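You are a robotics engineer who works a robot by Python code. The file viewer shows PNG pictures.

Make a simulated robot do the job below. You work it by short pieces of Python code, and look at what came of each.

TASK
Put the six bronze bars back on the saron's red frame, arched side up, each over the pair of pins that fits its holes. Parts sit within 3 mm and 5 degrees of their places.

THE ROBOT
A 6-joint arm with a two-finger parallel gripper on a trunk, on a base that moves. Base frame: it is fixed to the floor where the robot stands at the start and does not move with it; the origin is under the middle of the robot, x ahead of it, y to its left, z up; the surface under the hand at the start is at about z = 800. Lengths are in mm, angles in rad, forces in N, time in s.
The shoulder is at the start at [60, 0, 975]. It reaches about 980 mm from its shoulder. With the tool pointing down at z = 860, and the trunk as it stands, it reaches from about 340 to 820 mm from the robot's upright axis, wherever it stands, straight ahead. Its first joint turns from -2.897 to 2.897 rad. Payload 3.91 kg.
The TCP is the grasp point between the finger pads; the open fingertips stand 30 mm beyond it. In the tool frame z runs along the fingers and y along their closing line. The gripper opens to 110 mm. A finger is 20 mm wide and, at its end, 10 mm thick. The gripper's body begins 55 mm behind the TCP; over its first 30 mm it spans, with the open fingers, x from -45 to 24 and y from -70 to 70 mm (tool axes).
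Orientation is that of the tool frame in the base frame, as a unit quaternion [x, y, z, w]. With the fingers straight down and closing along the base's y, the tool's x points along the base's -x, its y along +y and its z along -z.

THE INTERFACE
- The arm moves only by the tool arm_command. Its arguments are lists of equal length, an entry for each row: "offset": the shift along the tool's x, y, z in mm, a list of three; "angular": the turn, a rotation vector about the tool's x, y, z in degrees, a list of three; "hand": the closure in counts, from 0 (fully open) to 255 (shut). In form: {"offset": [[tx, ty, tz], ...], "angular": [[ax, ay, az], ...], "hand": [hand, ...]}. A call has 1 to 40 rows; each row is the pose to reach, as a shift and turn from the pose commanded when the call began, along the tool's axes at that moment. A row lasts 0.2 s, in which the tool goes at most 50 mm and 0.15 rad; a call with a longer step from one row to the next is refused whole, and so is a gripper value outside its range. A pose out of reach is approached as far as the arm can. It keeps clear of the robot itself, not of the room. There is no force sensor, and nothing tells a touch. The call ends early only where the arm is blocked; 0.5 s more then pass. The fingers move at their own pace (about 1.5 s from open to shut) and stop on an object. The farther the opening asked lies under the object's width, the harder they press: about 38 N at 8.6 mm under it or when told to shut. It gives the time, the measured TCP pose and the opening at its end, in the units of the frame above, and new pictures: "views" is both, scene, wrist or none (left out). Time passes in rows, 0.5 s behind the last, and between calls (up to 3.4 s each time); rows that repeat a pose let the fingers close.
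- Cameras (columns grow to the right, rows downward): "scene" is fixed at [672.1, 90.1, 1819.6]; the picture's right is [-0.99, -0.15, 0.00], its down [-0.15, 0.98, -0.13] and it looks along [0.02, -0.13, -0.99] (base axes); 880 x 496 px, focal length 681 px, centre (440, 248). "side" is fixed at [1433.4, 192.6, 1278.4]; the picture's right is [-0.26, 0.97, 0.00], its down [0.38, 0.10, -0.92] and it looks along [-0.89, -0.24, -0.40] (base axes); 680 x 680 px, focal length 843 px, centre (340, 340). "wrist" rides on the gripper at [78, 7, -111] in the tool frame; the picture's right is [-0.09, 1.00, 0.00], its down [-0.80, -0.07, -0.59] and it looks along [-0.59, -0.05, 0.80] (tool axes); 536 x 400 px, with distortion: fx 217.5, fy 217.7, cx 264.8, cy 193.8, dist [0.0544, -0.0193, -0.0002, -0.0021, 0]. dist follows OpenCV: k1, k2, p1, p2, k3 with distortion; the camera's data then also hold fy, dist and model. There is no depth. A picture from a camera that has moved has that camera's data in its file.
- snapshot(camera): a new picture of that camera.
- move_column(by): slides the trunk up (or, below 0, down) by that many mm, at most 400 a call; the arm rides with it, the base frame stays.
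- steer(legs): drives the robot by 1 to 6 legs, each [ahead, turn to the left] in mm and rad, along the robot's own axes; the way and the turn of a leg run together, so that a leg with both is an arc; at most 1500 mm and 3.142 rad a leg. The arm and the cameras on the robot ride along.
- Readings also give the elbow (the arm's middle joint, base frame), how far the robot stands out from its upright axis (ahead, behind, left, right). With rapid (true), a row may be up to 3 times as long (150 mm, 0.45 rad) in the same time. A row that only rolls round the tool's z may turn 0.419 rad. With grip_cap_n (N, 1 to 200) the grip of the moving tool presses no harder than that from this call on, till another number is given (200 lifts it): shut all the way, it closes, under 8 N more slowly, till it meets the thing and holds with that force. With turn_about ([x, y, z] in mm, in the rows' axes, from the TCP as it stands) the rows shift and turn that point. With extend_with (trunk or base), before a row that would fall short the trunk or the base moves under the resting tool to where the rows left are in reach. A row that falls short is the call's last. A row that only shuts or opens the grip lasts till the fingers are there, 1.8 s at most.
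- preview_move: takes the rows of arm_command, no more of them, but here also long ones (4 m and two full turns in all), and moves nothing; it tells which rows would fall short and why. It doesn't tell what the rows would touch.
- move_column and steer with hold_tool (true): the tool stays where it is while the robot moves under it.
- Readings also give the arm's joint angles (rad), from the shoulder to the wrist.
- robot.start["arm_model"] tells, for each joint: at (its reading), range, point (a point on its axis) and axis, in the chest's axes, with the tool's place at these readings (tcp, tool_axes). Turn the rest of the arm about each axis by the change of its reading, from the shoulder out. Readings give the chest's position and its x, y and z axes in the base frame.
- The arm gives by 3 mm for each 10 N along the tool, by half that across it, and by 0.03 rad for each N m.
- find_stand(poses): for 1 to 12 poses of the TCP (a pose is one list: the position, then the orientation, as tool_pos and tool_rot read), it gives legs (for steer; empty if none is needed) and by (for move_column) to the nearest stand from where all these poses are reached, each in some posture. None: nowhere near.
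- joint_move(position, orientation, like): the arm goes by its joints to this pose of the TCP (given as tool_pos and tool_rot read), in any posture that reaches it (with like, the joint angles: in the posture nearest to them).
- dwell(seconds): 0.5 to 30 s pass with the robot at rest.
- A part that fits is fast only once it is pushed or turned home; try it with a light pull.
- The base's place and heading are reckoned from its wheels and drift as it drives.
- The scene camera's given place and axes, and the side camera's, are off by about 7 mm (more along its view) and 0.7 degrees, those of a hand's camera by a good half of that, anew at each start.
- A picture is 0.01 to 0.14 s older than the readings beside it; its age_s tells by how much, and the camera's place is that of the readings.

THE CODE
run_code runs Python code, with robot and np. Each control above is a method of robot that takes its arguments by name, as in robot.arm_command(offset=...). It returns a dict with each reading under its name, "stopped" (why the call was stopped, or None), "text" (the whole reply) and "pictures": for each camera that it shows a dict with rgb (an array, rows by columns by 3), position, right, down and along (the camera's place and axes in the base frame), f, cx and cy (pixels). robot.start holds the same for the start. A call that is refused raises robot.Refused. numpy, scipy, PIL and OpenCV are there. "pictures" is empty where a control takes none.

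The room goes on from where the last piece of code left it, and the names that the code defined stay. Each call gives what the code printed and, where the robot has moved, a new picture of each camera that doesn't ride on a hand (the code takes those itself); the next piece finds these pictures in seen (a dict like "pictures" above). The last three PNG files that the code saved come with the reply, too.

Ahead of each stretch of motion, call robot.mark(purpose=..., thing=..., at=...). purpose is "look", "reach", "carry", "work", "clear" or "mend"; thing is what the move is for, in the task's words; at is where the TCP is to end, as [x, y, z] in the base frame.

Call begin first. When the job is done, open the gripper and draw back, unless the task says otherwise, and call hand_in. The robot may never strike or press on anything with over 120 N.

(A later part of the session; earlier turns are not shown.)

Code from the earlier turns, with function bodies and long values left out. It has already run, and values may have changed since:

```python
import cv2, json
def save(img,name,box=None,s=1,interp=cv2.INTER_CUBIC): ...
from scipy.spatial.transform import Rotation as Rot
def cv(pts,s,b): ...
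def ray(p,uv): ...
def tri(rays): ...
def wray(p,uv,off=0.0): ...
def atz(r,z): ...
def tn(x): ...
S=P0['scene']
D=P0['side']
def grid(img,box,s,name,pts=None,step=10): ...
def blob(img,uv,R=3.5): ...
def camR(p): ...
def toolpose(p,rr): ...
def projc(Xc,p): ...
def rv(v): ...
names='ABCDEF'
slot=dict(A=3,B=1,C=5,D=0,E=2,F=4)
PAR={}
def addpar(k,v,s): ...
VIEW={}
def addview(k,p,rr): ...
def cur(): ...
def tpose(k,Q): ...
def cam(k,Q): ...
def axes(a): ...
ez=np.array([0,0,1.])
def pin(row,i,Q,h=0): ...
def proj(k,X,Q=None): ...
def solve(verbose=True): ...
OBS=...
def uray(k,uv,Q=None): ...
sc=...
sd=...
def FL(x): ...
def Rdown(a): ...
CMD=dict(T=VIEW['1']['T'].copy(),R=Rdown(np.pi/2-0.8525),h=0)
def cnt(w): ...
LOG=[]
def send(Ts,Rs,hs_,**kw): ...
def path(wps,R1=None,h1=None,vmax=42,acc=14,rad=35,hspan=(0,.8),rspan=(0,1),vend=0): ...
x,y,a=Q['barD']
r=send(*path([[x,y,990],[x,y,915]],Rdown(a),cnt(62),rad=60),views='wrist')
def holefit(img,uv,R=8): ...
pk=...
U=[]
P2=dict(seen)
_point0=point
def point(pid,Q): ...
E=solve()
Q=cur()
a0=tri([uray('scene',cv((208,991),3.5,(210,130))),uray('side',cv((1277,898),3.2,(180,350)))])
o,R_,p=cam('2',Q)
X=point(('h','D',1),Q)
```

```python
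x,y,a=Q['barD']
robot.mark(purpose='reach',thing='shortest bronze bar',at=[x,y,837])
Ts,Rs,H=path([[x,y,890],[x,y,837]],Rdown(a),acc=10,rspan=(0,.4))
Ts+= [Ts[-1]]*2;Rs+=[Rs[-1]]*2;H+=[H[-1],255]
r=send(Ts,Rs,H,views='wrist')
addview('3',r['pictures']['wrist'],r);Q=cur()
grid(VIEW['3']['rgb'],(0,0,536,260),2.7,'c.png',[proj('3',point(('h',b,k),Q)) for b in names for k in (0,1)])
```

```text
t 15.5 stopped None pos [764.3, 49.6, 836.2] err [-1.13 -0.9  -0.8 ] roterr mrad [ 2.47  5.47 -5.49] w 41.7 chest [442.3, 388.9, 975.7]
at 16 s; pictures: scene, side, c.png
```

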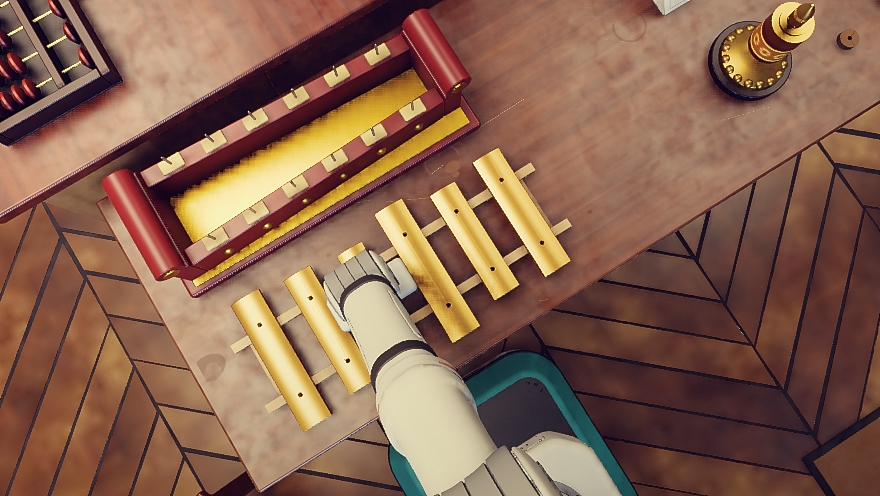

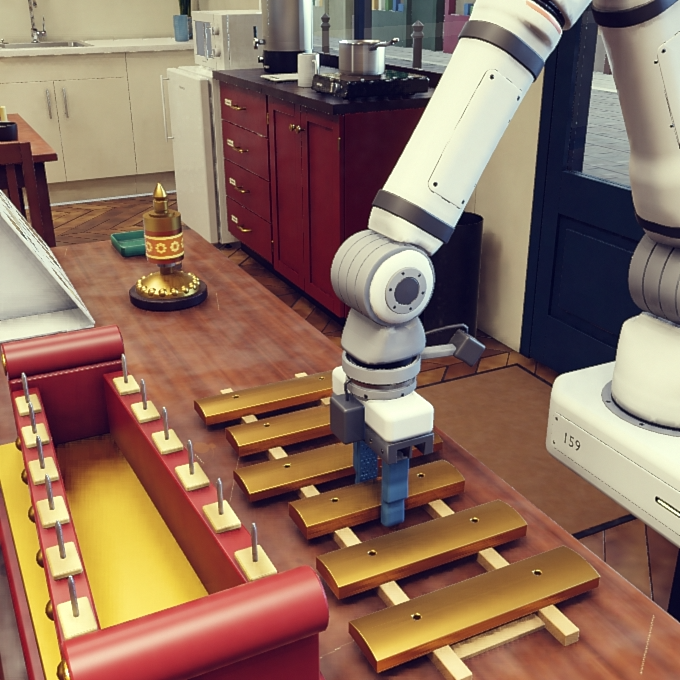

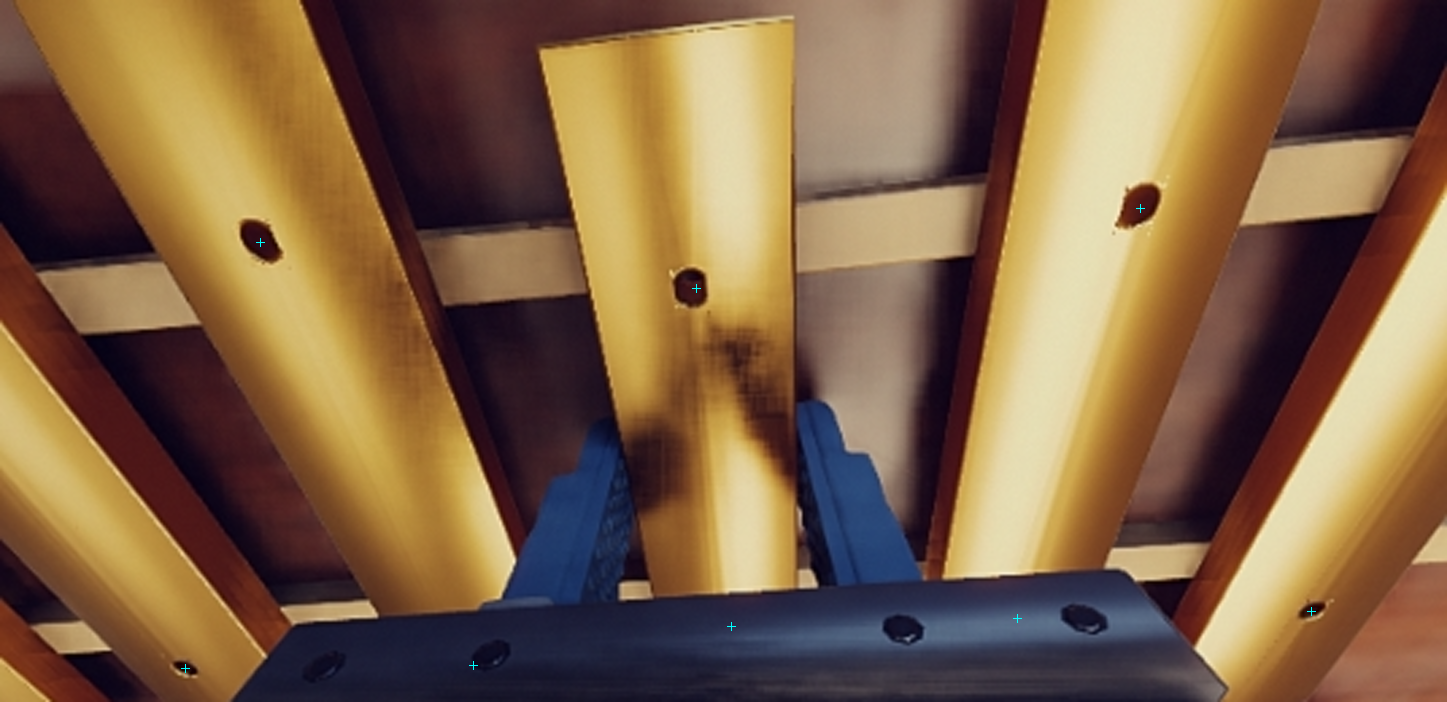

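```python
from scipy.ndimage import map_coordinates
sn=robot.snapshot(camera='wrist')['pictures']['wrist']
print('diff',np.abs(sn['rgb'].astype(float)-VIEW['3']['rgb']).mean(), sn['position'], r['pictures']['wrist']['position'])
def addholes(k,lst,sig=.3):
    Q=cur()
    for b,j in lst:
        X=point(('h',b,j),Q);u=proj(k,X,Q);o,R_,p=cam(k,Q);d=((X-o)@R_)[2]
        c,ax=holefit(VIEW[k]['rgb'],u,int(3.5*217/d*1.5+2));print(b,j,c-u,ax);OBS.append((k,('h',b,j),c,sig))
addholes('3',[('C',1),('E',1),('B',0),('F',0)])
E=solve();Q=cur()
def edgepts(img,k,A,B,out,N=30,win=5,Q=None):
    """strongest colour step near the projected segment A-B; out: 3D direction across it"""
    res=[];g=img.astype(float)
    for s in np.linspace(0,1,N):
        X=A+(B-A)*s;u=proj(k,X,Q);d=proj(k,X+(B-A)/np.linalg.norm(B-A),Q)-u;d/=np.linalg.norm(d);nr=np.array([-d[1],d[0]])
        if (proj(k,X+out,Q)-u)@nr<0: nr=-nr
        if not(3<u[0]<img.shape[1]-3 and 3<u[1]<img.shape[0]-3): continue
        rr=np.arange(-win,win+.01,.1);v=0
        for e in(-1,0,1):
            P=u+rr[:,None]*nr+e*d-.5
            v=v+map_coordinates(g[...,0]+g[...,1]-g[...,2],[P[:,1],P[:,0]],order=3,mode='nearest')
        gr=np.convolve(-np.gradient(v),np.ones(7)/7,'same');i=np.argmax(gr);res.append(u+rr[i]*nr)
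    return np.array(res)
def inhand(k,b,ztop,x0=None,show=None):
    """bar's near hole and edges in the tool frame, ztop = tool z of the bar's crown"""
    Q=cur();T,R=tpose(k,Q);img=VIEW[k]['rgb'];i=slot[b];s=Q['frame'][6]+Q['frame'][7]*i
    W=41+i*.95;Lh=85+5*i;ze=ztop+5.3
    tl=lambda X:T+R@np.array(X,float)
    def back(u,z):
        o,d=uray(k,u,Q);o=R.T@(o-T);d=R.T@d;return o+d*(z-o[2])/d[2]
    u,ax=holefit(img,proj(k,tl([s/2 if x0 is None else x0,0,ztop]),Q),11);h=back(u,ztop)
    U=[u];F=[]
    for sy in(-1,1):
        e=edgepts(img,k,tl([18,sy*W/2,ze]),tl([Lh-6,sy*W/2,ze]),R@[0,sy,0],Q=Q);U+=list(e)
        X=np.array([back(v,ze) for v in e]);m=np.ones(len(X),bool)
        for _ in range(3):
            f=np.polyfit(X[m,0],X[m,1],1);er=np.abs(np.polyval(f,X[:,0])-X[:,1]);m=er<=max(.12,np.percentile(er,70))
        F.append(f)
    yaw=(F[0][0]+F[1][0])/2;yc=(F[0][1]+F[1][1])/2
    print('hole',h,'uv',u,'ax',ax,'edges',np.array2string(np.array(F).ravel(),precision=4),'yaw mrad %.1f yc %.2f y@hole %.2f width %.2f xc %.2f'%(yaw*1e3,yc,yc+yaw*h[0],F[1][1]-F[0][1]+50*(F[1][0]-F[0][0]),h[0]-s/2))
    if show: grid(img,(150,0,370,230),5,show,U)
    return dict(h=h,yaw=yaw,c=np.array([h[0]-s/2,yc,ztop]),uv=u)
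T,R=tpose('3',Q);zt=(R.T@((point(('h','D',0),Q)+point(('h','D',1),Q))/2-T));print('bar in tool before',zt)
G=inhand('3','D',zt[2],show='c.png')
grid(seen['side']['rgb'],(280,440,480,550),7,'b.png',[proj('side',point(('h','D',k),Q)) for k in (0,1)]+[proj('side',point(('f','3',sx,sy),cur())) for sx in(1,-1) for sy in (1,)])
```

```text
diff 1.13581934079602 [720.  113.6 947.9] [720.  113.6 947.9]
C 1 [-0.03 -0.73] [10.72 19.43]
E 1 [-0.33 -1.04] [12.24 19.11]
B 0 [ 0.05 -0.41] [4.01 9.23]
F 0 [ 0.19 -0.54] [ 4.59 10.49]
scene [-2.808 -0.255  6.296  0.001  0.005 -0.015] +- [4.031 4.539 1.975 0.005 0.004 0.003]
side [-0.962 -0.701  0.296 -0.    -0.001  0.005] +- [2.337 1.017 1.705 0.001 0.003 0.002]
mount [-0.202  2.07  -2.556  0.006  0.002 -0.002] +- [0.371 0.429 0.619 0.002 0.002 0.002]
frame [ 908.874 -140.497    0.723  906.648   30.386   63.972   93.857    5.491] +- [0.753 0.779 0.003 0.739 0.195 0.163 0.251 0.053]
barz [827.822  -0.837] +- [0.726 0.068]
fing [ 9.684 30.075  0.961] +- [0.165 0.496 0.202]
barA [ 580.789 -112.062    0.721] +- [0.727 0.738 0.005]
barB [642.356 -57.8     0.72 ] +- [0.553 0.564 0.004]
barC [703.818  -3.612   0.72 ] +- [0.45  0.442 0.004]
barD [765.306  50.6     0.721] +- [0.416 0.406 0.004]
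barE [826.857 104.722   0.723] +- [0.497 0.482 0.004]
barF [888.268 158.862   0.721] +- [0.662 0.627 0.004]
v1 [ 0.08   0.46  -0.004  0.001 -0.     0.   ] +- [0.415 0.428 0.48  0.001 0.001 0.001]
v2 [-0.18  -0.334 -0.077 -0.     0.     0.   ] +- [0.333 0.339 0.335 0.001 0.001 0.001]
v3 [ 0.093 -0.099  0.09   0.     0.    -0.   ] +- [0.353 0.351 0.402 0.001 0.001 0.001]
1 rms 0.21
2 rms 0.15
3 rms 0.04
scene rms 0.26
side rms 0.32
bar in tool before [0.04 0.98 6.59]
hole [46.88 -0.12  6.59] uv [255.95 106.57] ax [12.96 14.65] edges [ -0.0016 -20.8976  -0.006   20.5487] yaw mrad -3.8 yc -0.17 y@hole -0.35 width 41.22 xc -0.05
at 16 s; pictures: c.png, b.png
```

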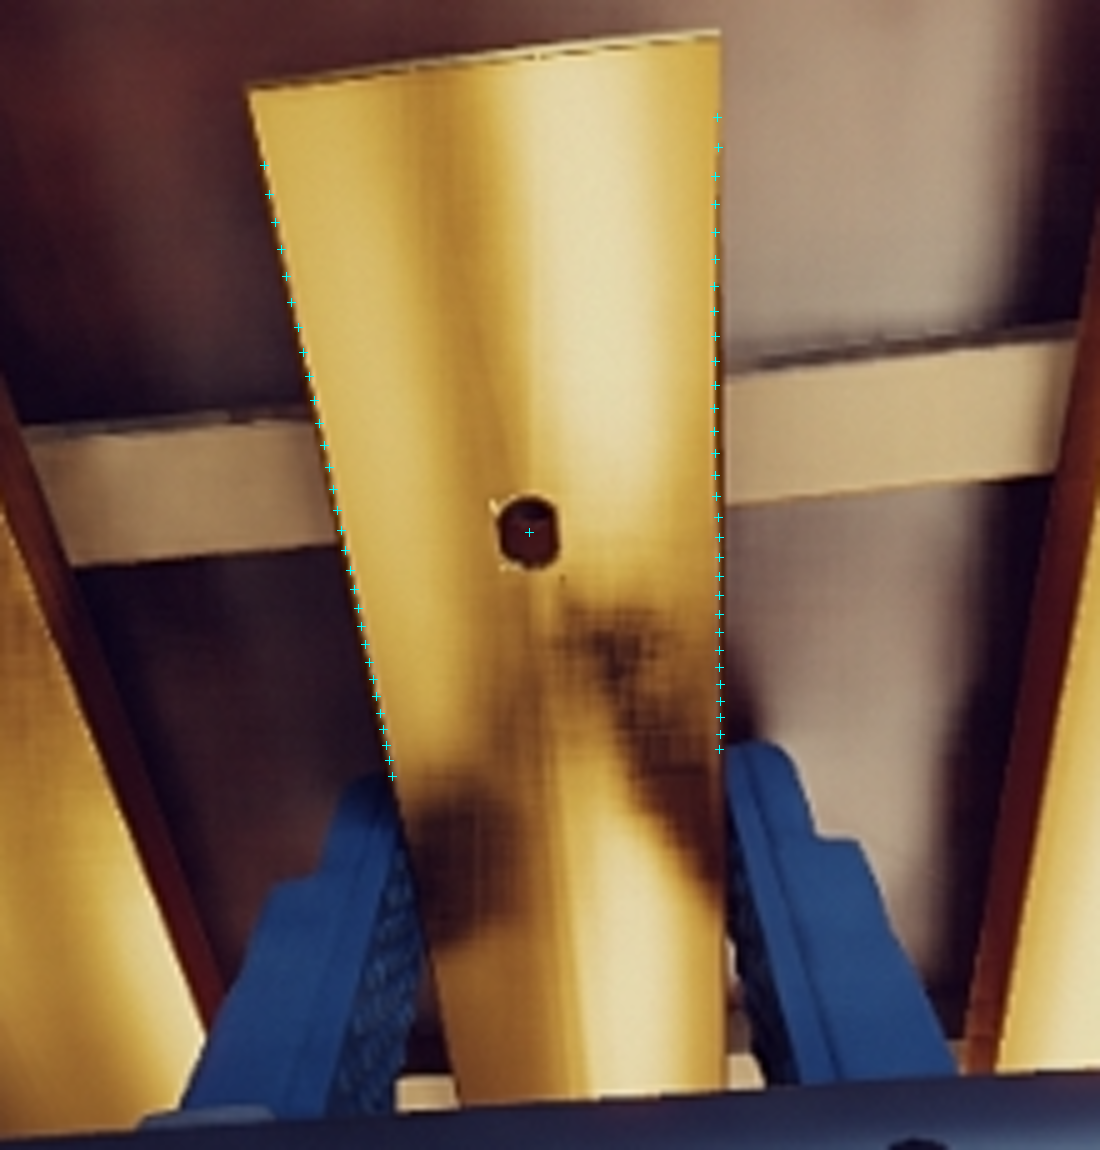

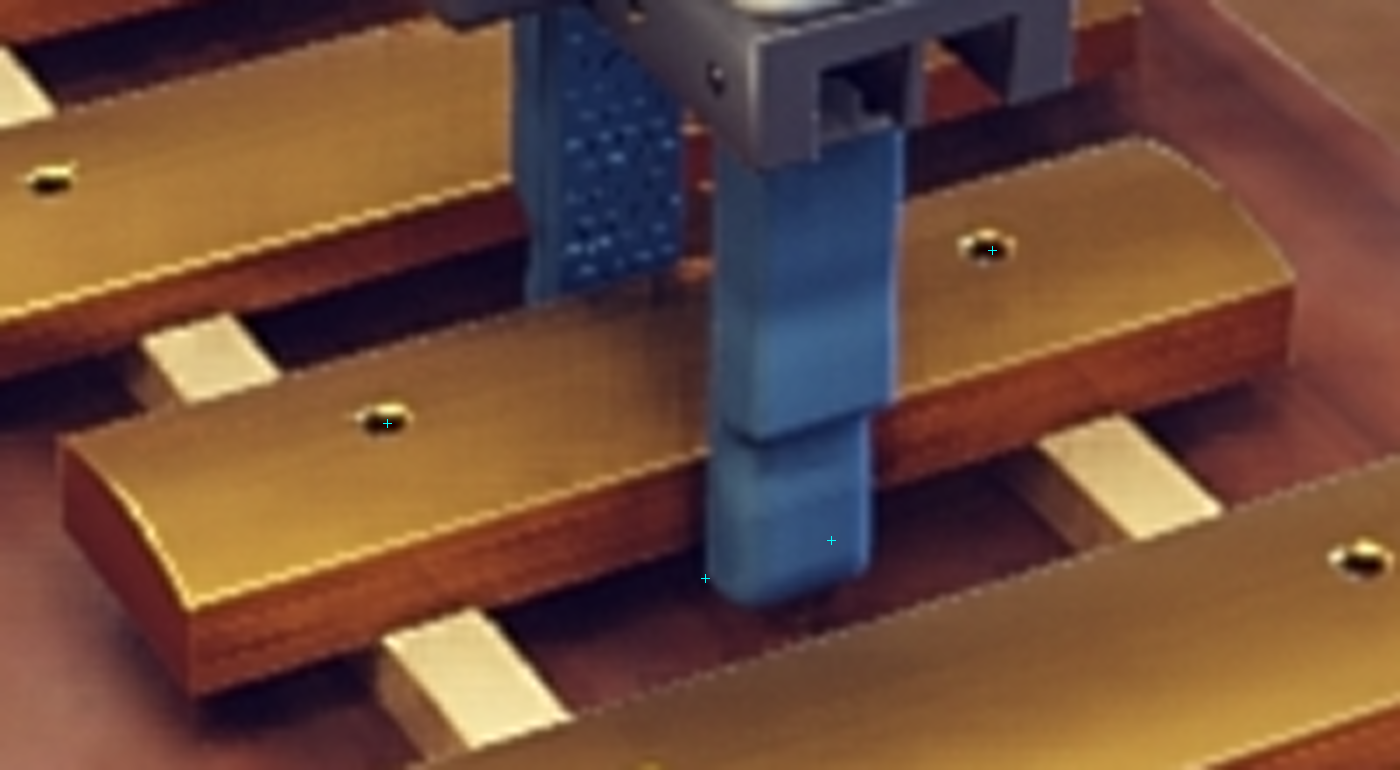

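```python
def paircentre(i,Q): return (pin(0,i,Q)+pin(1,i,Q))/2
pc=paircentre(0,Q);af=Q['frame'][2]
x,y=CMD['T'][:2]
robot.mark(purpose='carry',thing='shortest bronze bar',at=[pc[0],pc[1],932])
tt,nn=axes(af)
r=send(*path([[x,y,995],[pc[0],pc[1],995],[pc[0],pc[1],976]],Rdown(af+.006),rad=75,acc=12),views='wrist')
addview('4',r['pictures']['wrist'],r);Q=cur()
G=inhand('4','D',6.59)
grid(VIEW['4']['rgb'],(0,0,536,260),2.7,'c.png',[proj('4',pin(j,i,Q,h)) for i in range(6) for j in (0,1) for h in (0,30.4)])
```

```text
t 19.5 stopped None pos [787.5, -245.8, 975.6] err [-1.46  0.52 -0.4 ] roterr mrad [-4.66  4.28 -1.4 ] w 41.7 chest [442.6, 388.3, 975.7]
hole [46.74 -0.28  6.59] uv [255.67 106.86] ax [12.25 14.5 ] edges [  0.0004 -20.9669  -0.0044  20.4591] yaw mrad -2.0 yc -0.25 y@hole -0.35 width 41.19 xc -0.18
at 19 s; pictures: scene, side, c.png
```

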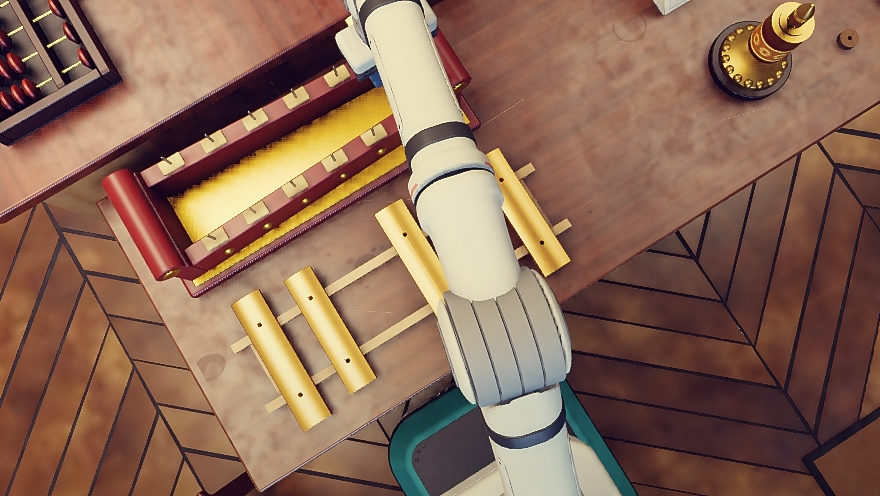

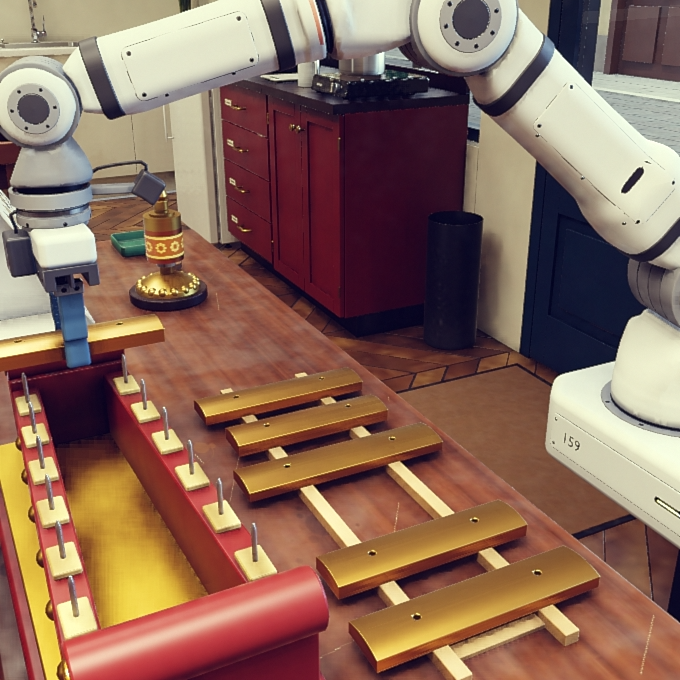

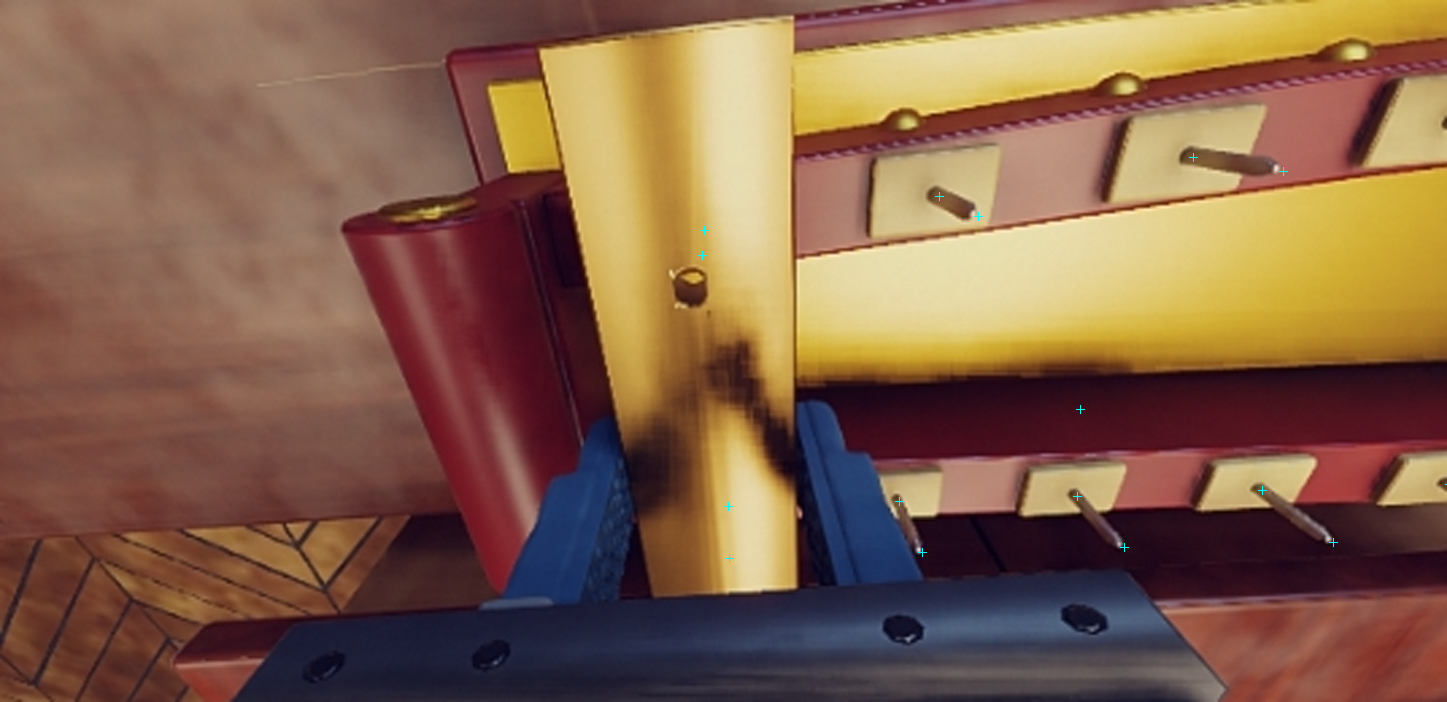

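```python
grid(VIEW['4']['rgb'],(315,30,495,100),8,'a.png')
grid(VIEW['4']['rgb'],(320,155,510,215),7.5,'b.png')
P4=dict(seen)
T,R=tpose('4',Q)
grid(P4['side']['rgb'],(0,300,180,420),8,'c.png',[proj('side',T+R@(G['c']+[sx*46.9,0,0])) for sx in (1,-1)]+[proj('side',pin(j,0,Q,30.4)) for j in (0,1)])
```

```text
at 19 s; pictures: a.png, b.png, c.png
```

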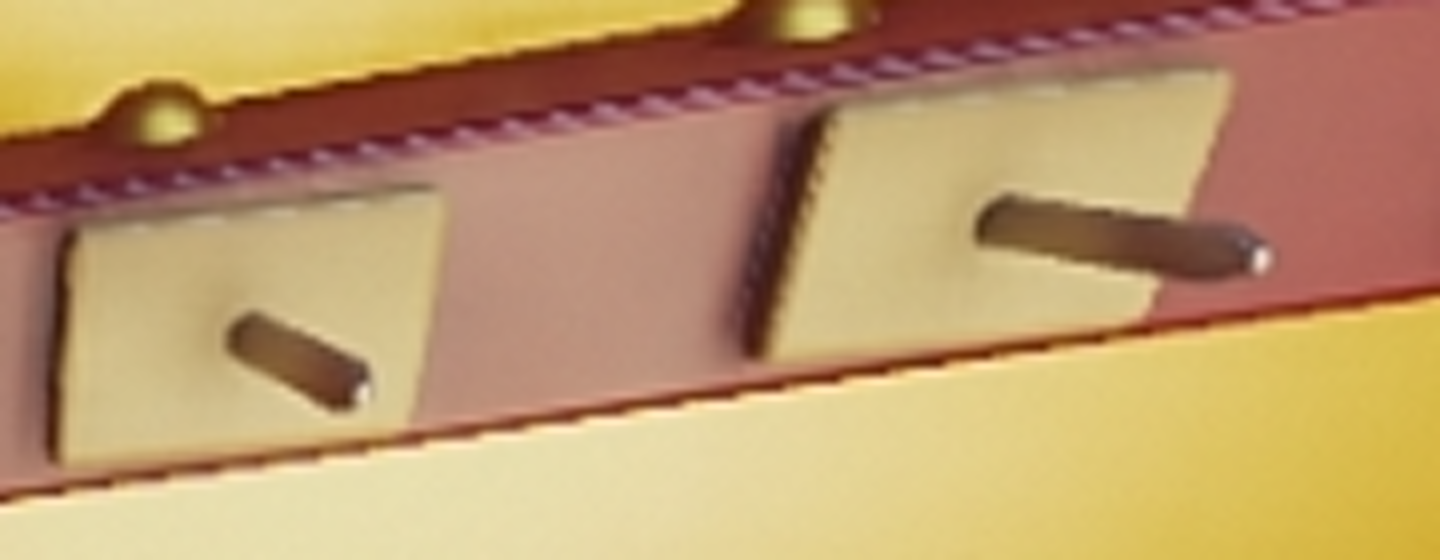

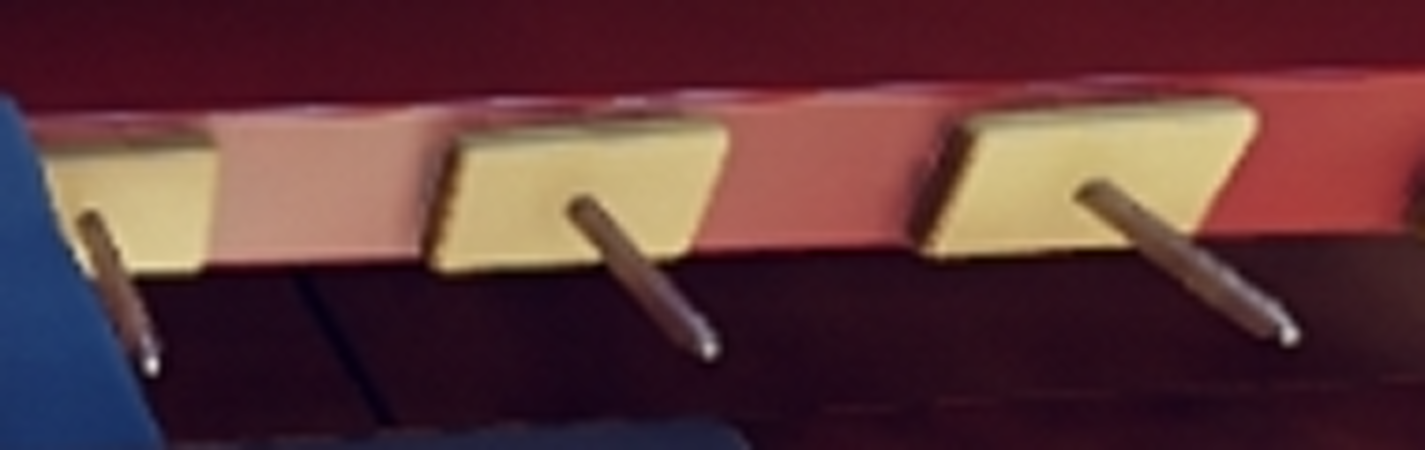

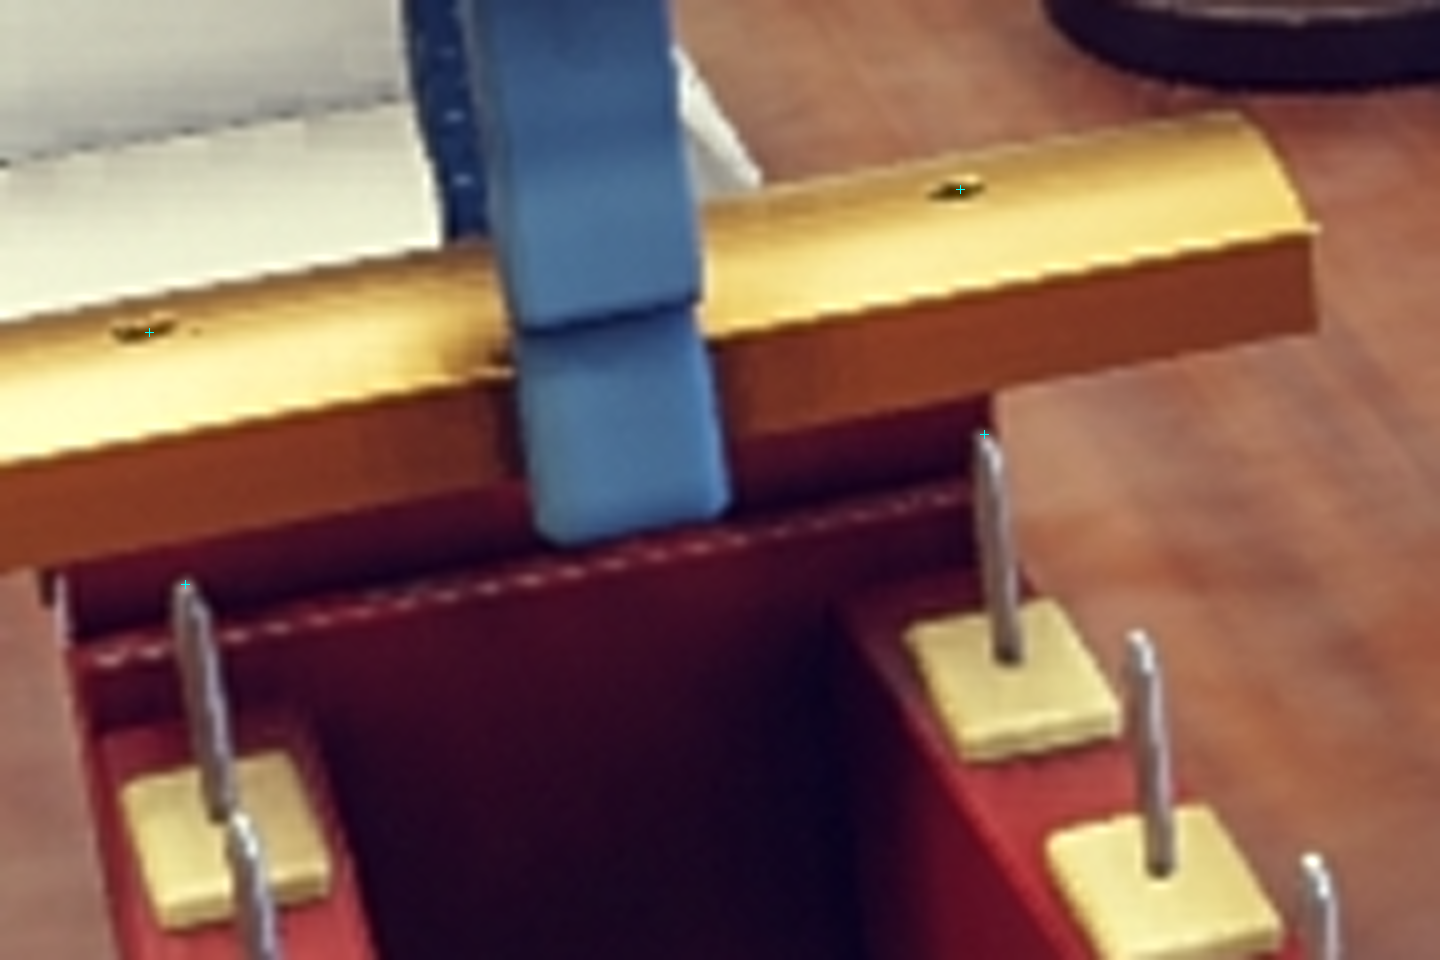

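```python
_point1=point
def gpt(k,b,j,Q,dz=0):
    T,R=tpose(k,Q);x,y,z,yaw,pit=Q['g'+k];s=Q['frame'][6]+Q['frame'][7]*slot[b];e=(2*j-1)*s/2
    return T+R@np.array([x+e-dz*pit,y+e*yaw,z+e*pit+dz])
def point(pid,Q):
    if pid[0]=='g': return gpt(pid[1],pid[2],pid[3],Q)
    return _point1(pid,Q)
def loosen(k): PAR['v'+k][2]=np.array([.8,.8,.8,.0015,.0015,.0015])
def addgrip(k,b,G,side=None):
    addpar('g'+k,[*G['c'],G['yaw'],0],[2,.5,.7,.002,.01])
    OBS.append((k,('g',k,b,1),G['uv'],.25))
    if side is not None:
        for j in (0,1):
            if side[j] is not None: OBS.append(('side',('g',k,b,j),np.array(side[j]),.4))
def miss(k,b,Q=None):
    Q=Q or cur();tt,nn=axes(Q['frame'][2]);th=Q['barz'][0]+Q['barz'][1]*(slot[b]-2.5)-811
    e=np.array([gpt(k,b,j,Q,th)-pin(j,slot[b],Q) for j in (0,1)]);s=Q['frame'][6]+Q['frame'][7]*slot[b]
    yaw=(e[0]@tt-e[1]@tt)/s
    print('far t,n,z',np.array([e[0]@tt,e[0]@nn,e[0][2]]),'near',np.array([e[1]@tt,e[1]@nn,e[1][2]]),'yaw mrad %.1f'%(yaw*1e3))
    return e.mean(0),yaw
loosen('4')
for i,b_,t_ in[(1,(247,336),(360,388)),(2,(999,219),(1262,257))]:
    OBS+=[('4',('pb',1,i),cv(b_,8,(315,30)),.35),('4',('pt',1,i),cv(t_,8,(315,30)),.5)]
for i,b_,t_ in[(1,(89,220),(153,374)),(2,(582,207),(713,356)),(3,(1094,192),(1293,340))]:
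    OBS+=[('4',('pb',0,i),cv(b_,7.5,(320,155)),.35),('4',('pt',0,i),cv(t_,7.5,(320,155)),.5)]
addgrip('4','D',G,cv([(143,331),(956,190)],8,(0,300)))
E=solve();Q=cur()
for o,e in zip(OBS,E):
    if o[0]=='4' or o[1][0]=='g': print(o[0],o[1],e)
m,yw=miss('4','D');print(m)
```

```text
scene [-2.737 -0.792  6.347  0.     0.005 -0.012] +- [3.981 4.464 1.696 0.004 0.004 0.002]
side [-2.629 -0.661  0.369 -0.     0.001  0.005] +- [1.785 0.939 1.433 0.001 0.002 0.001]
mount [-0.026  2.144 -2.456  0.006  0.001 -0.   ] +- [0.296 0.381 0.52  0.001 0.002 0.002]
frame [ 908.358 -140.974    0.721  906.304   30.55    63.978   93.869    5.493] +- [0.569 0.58  0.002 0.621 0.169 0.137 0.22  0.049]
barz [827.636  -0.837] +- [0.617 0.067]
fing [ 9.684 30.11   0.938] +- [0.165 0.441 0.195]
barA [ 580.308 -111.744    0.719] +- [0.584 0.608 0.004]
barB [642.002 -57.618   0.718] +- [0.464 0.484 0.004]
barC [703.591  -3.562   0.718] +- [0.411 0.406 0.004]
barD [765.212  50.534   0.719] +- [0.406 0.389 0.004]
barE [826.9   104.532   0.72 ] +- [0.472 0.443 0.004]
barF [888.426 158.55    0.719] +- [0.598 0.547 0.003]
v1 [ 0.039  0.446 -0.027  0.001 -0.    -0.   ] +- [0.4   0.404 0.435 0.001 0.001 0.001]
v2 [-0.262 -0.37  -0.142 -0.     0.     0.   ] +- [0.327 0.329 0.322 0.001 0.001 0.001]
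v3 [-0.02  -0.108  0.022  0.     0.    -0.   ] +- [0.34  0.339 0.371 0.001 0.001 0.001]
v4 [ 0.632  0.137  0.408  0.    -0.    -0.   ] +- [0.654 0.542 0.481 0.001 0.001 0.001]
g4 [-0.259 -0.119  6.52  -0.002  0.003] +- [0.276 0.236 0.525 0.002 0.005]
1 rms 0.22
2 rms 0.14
3 rms 0.03
4 rms 0.32
scene rms 0.27
side rms 0.32
4 ('pb', 1, 1) [ 0.02 -0.17]
4 ('pt', 1, 1) [0.27 0.35]
4 ('pb', 1, 2) [ 0.11 -0.01]
4 ('pt', 1, 2) [ 0.02 -0.02]
4 ('pb', 0, 1) [-0.02  0.64]
4 ('pt', 0, 1) [-0.21 -0.95]
4 ('pb', 0, 2) [-0.05  0.28]
4 ('pt', 0, 2) [-0.34 -0.51]
4 ('pb', 0, 3) [0.12 0.08]
4 ('pt', 0, 3) [-0.04 -0.44]
4 ('g', '4', 'D', 1) [-0.02  0.03]
side ('g', '4', 'D', 0) [0.1  0.05]
side ('g', '4', 'D', 1) [ 0.04 -0.01]
far t,n,z [ 0.25 -0.14 44.32] near [-0.44 -0.13 44.19] yaw mrad 7.4
[-0.16  0.04 44.25]
at 19 s; pictures: none, as the robot has not moved
```

```python
def Rz(a): return rv([0,0,a])
tgt=CMD['T']-m
robot.mark(purpose='carry',thing='shortest bronze bar',at=tgt.tolist())
r=send(*path([tgt+[0,0,20]],Rz(-.005)@CMD['R'],vmax=7,acc=6,rspan=(0,.4)),views='wrist')
addview('5',r['pictures']['wrist'],r);loosen('5');Q=cur()
G5=inhand('5','D',6.59)
grid(VIEW['5']['rgb'],(0,0,536,260),2.7,'c.png',[proj('5',pin(j,i,Q,h)) for i in range(4) for j in (0,1) for h in (0,30.4)])
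```

```text
t 21.0 stopped None pos [788.1, -245.3, 952.4] err [-1.02  1.06  0.65] roterr mrad [-4.65  4.29  3.6 ] w 41.7 chest [443.0, 388.6, 974.8]
hole [46.88  0.    6.59] uv [255.98 106.49] ax [12.82 14.41] edges [  0.0022 -20.9472  -0.0011  20.3537] yaw mrad 0.5 yc -0.30 y@hole -0.27 width 41.14 xc -0.05
at 21 s; pictures: scene, side, c.png
```

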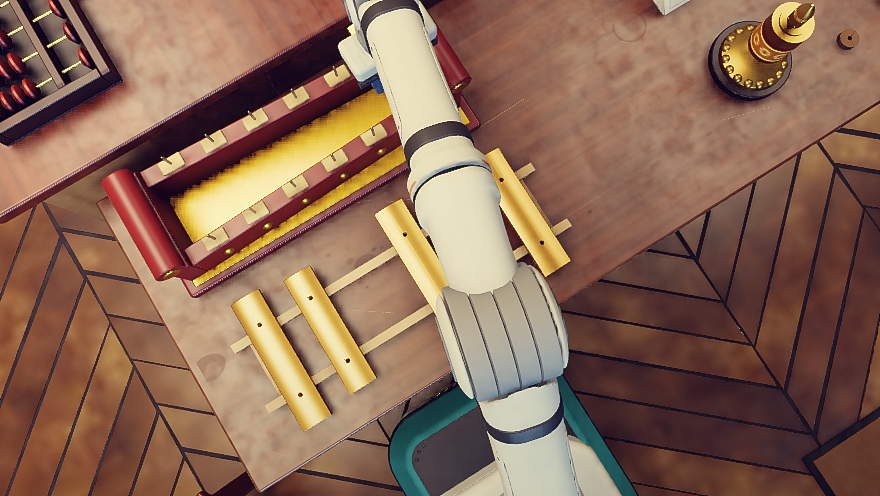

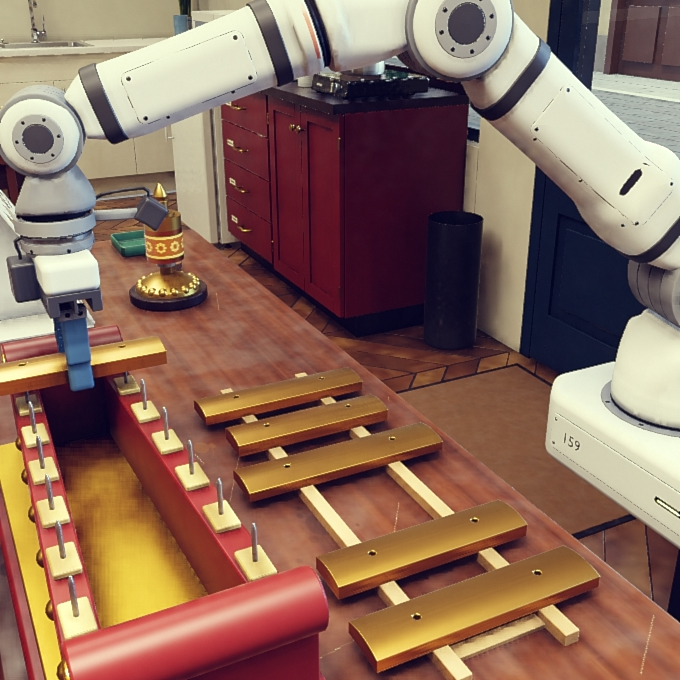

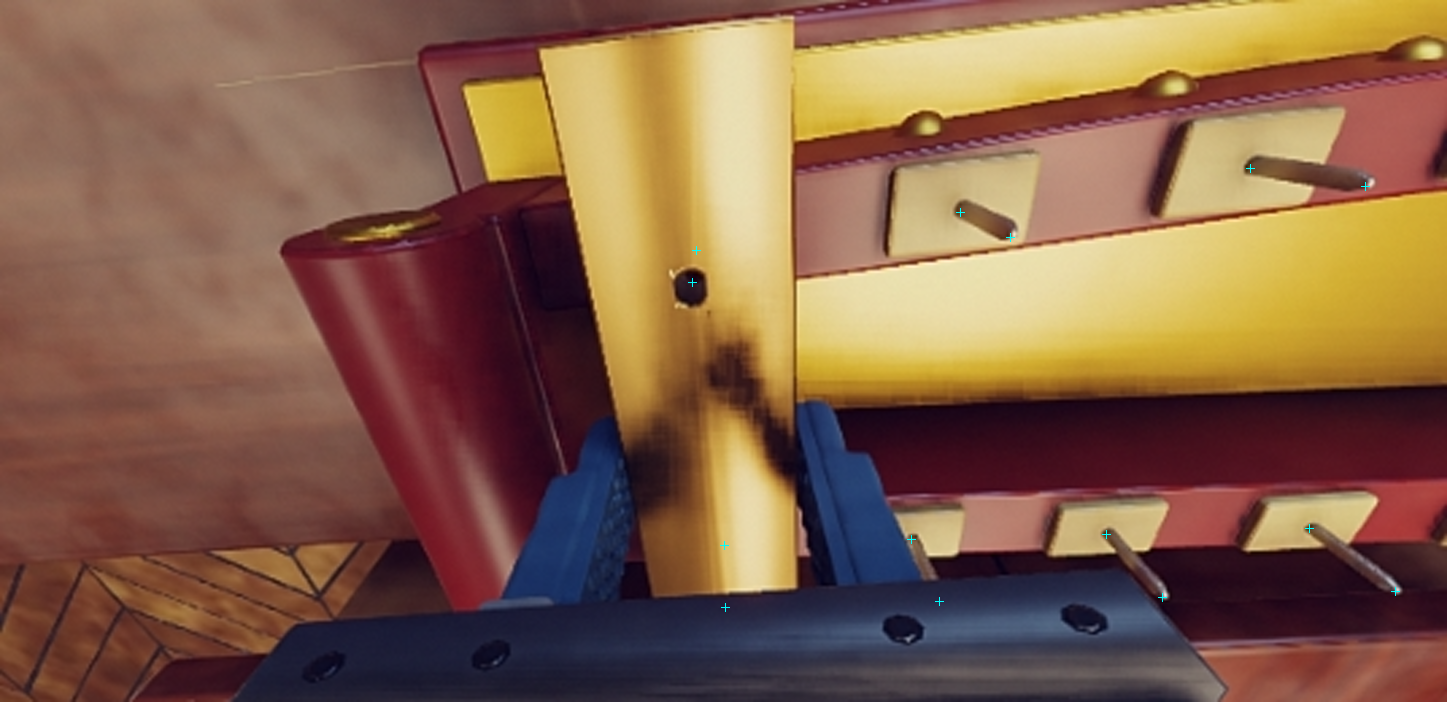

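```python
r=send(*path([tgt+[0,0,-0.7]],vmax=8,acc=6),views='wrist')
addview('6',r['pictures']['wrist'],r);loosen('6');Q=cur()
G6=inhand('6','D',6.59)
a_=grid(VIEW['6']['rgb'],(0,0,536,260),2.7,'c.png',[proj('6',pin(j,i,Q,h)) for i in range(4) for j in (0,1) for h in (0,30.4)])
sd6=robot.snapshot(camera='side')['pictures']['side']
grid(sd6['rgb'],(0,320,180,440),8,'b.png')
def release(w,rise=50):
    T0=CMD['T'].copy();robot.mark(purpose='clear',thing='bronze bar on its pins',at=(T0+[0,0,rise]).tolist())
    h=cnt(w+8);Ts,Rs,H=path([T0+[0,0,rise]],h1=h,acc=12,vend=8)
    return send([T0]*2+Ts,[CMD['R']]*2+Rs,[h]*(2+len(Ts)),views='wrist')
ok=np.abs(G6['uv']-G['uv']).max()<1.5 and r['tool_pos'][2]-CMD['T'][2]<2.5
print(ok)
if ok:
    r=release(41.7)
    addview('7',r['pictures']['wrist'],r);loosen('7');Q=cur()
    grid(VIEW['7']['rgb'],(0,0,536,260),2.7,'a.png',[proj('7',pin(j,i,Q,h)) for i in range(4) for j in (0,1) for h in (30.4,)])
```

```text
t 22.2 stopped None pos [788.0, -246.8, 930.6] err [-1.12 -0.44 -0.45] roterr mrad [-4.65  4.29  3.6 ] w 41.7 chest [442.9, 388.7, 974.8]
hole [46.7  -0.04  6.59] uv [255.94 106.86] ax [12.73 15.41] edges [  0.003  -20.9956  -0.001   20.3159] yaw mrad 1.0 yc -0.34 y@hole -0.29 width 41.11 xc -0.23
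True
t 25.0 stopped None pos [788.8, -245.8, 981.7] err [-0.32  0.56  0.65] roterr mrad [-4.65  4.29  3.6 ] w 50.0 chest [442.8, 389.7, 975.5]
at 25 s; pictures: scene, side, c.png, b.png, a.png
```

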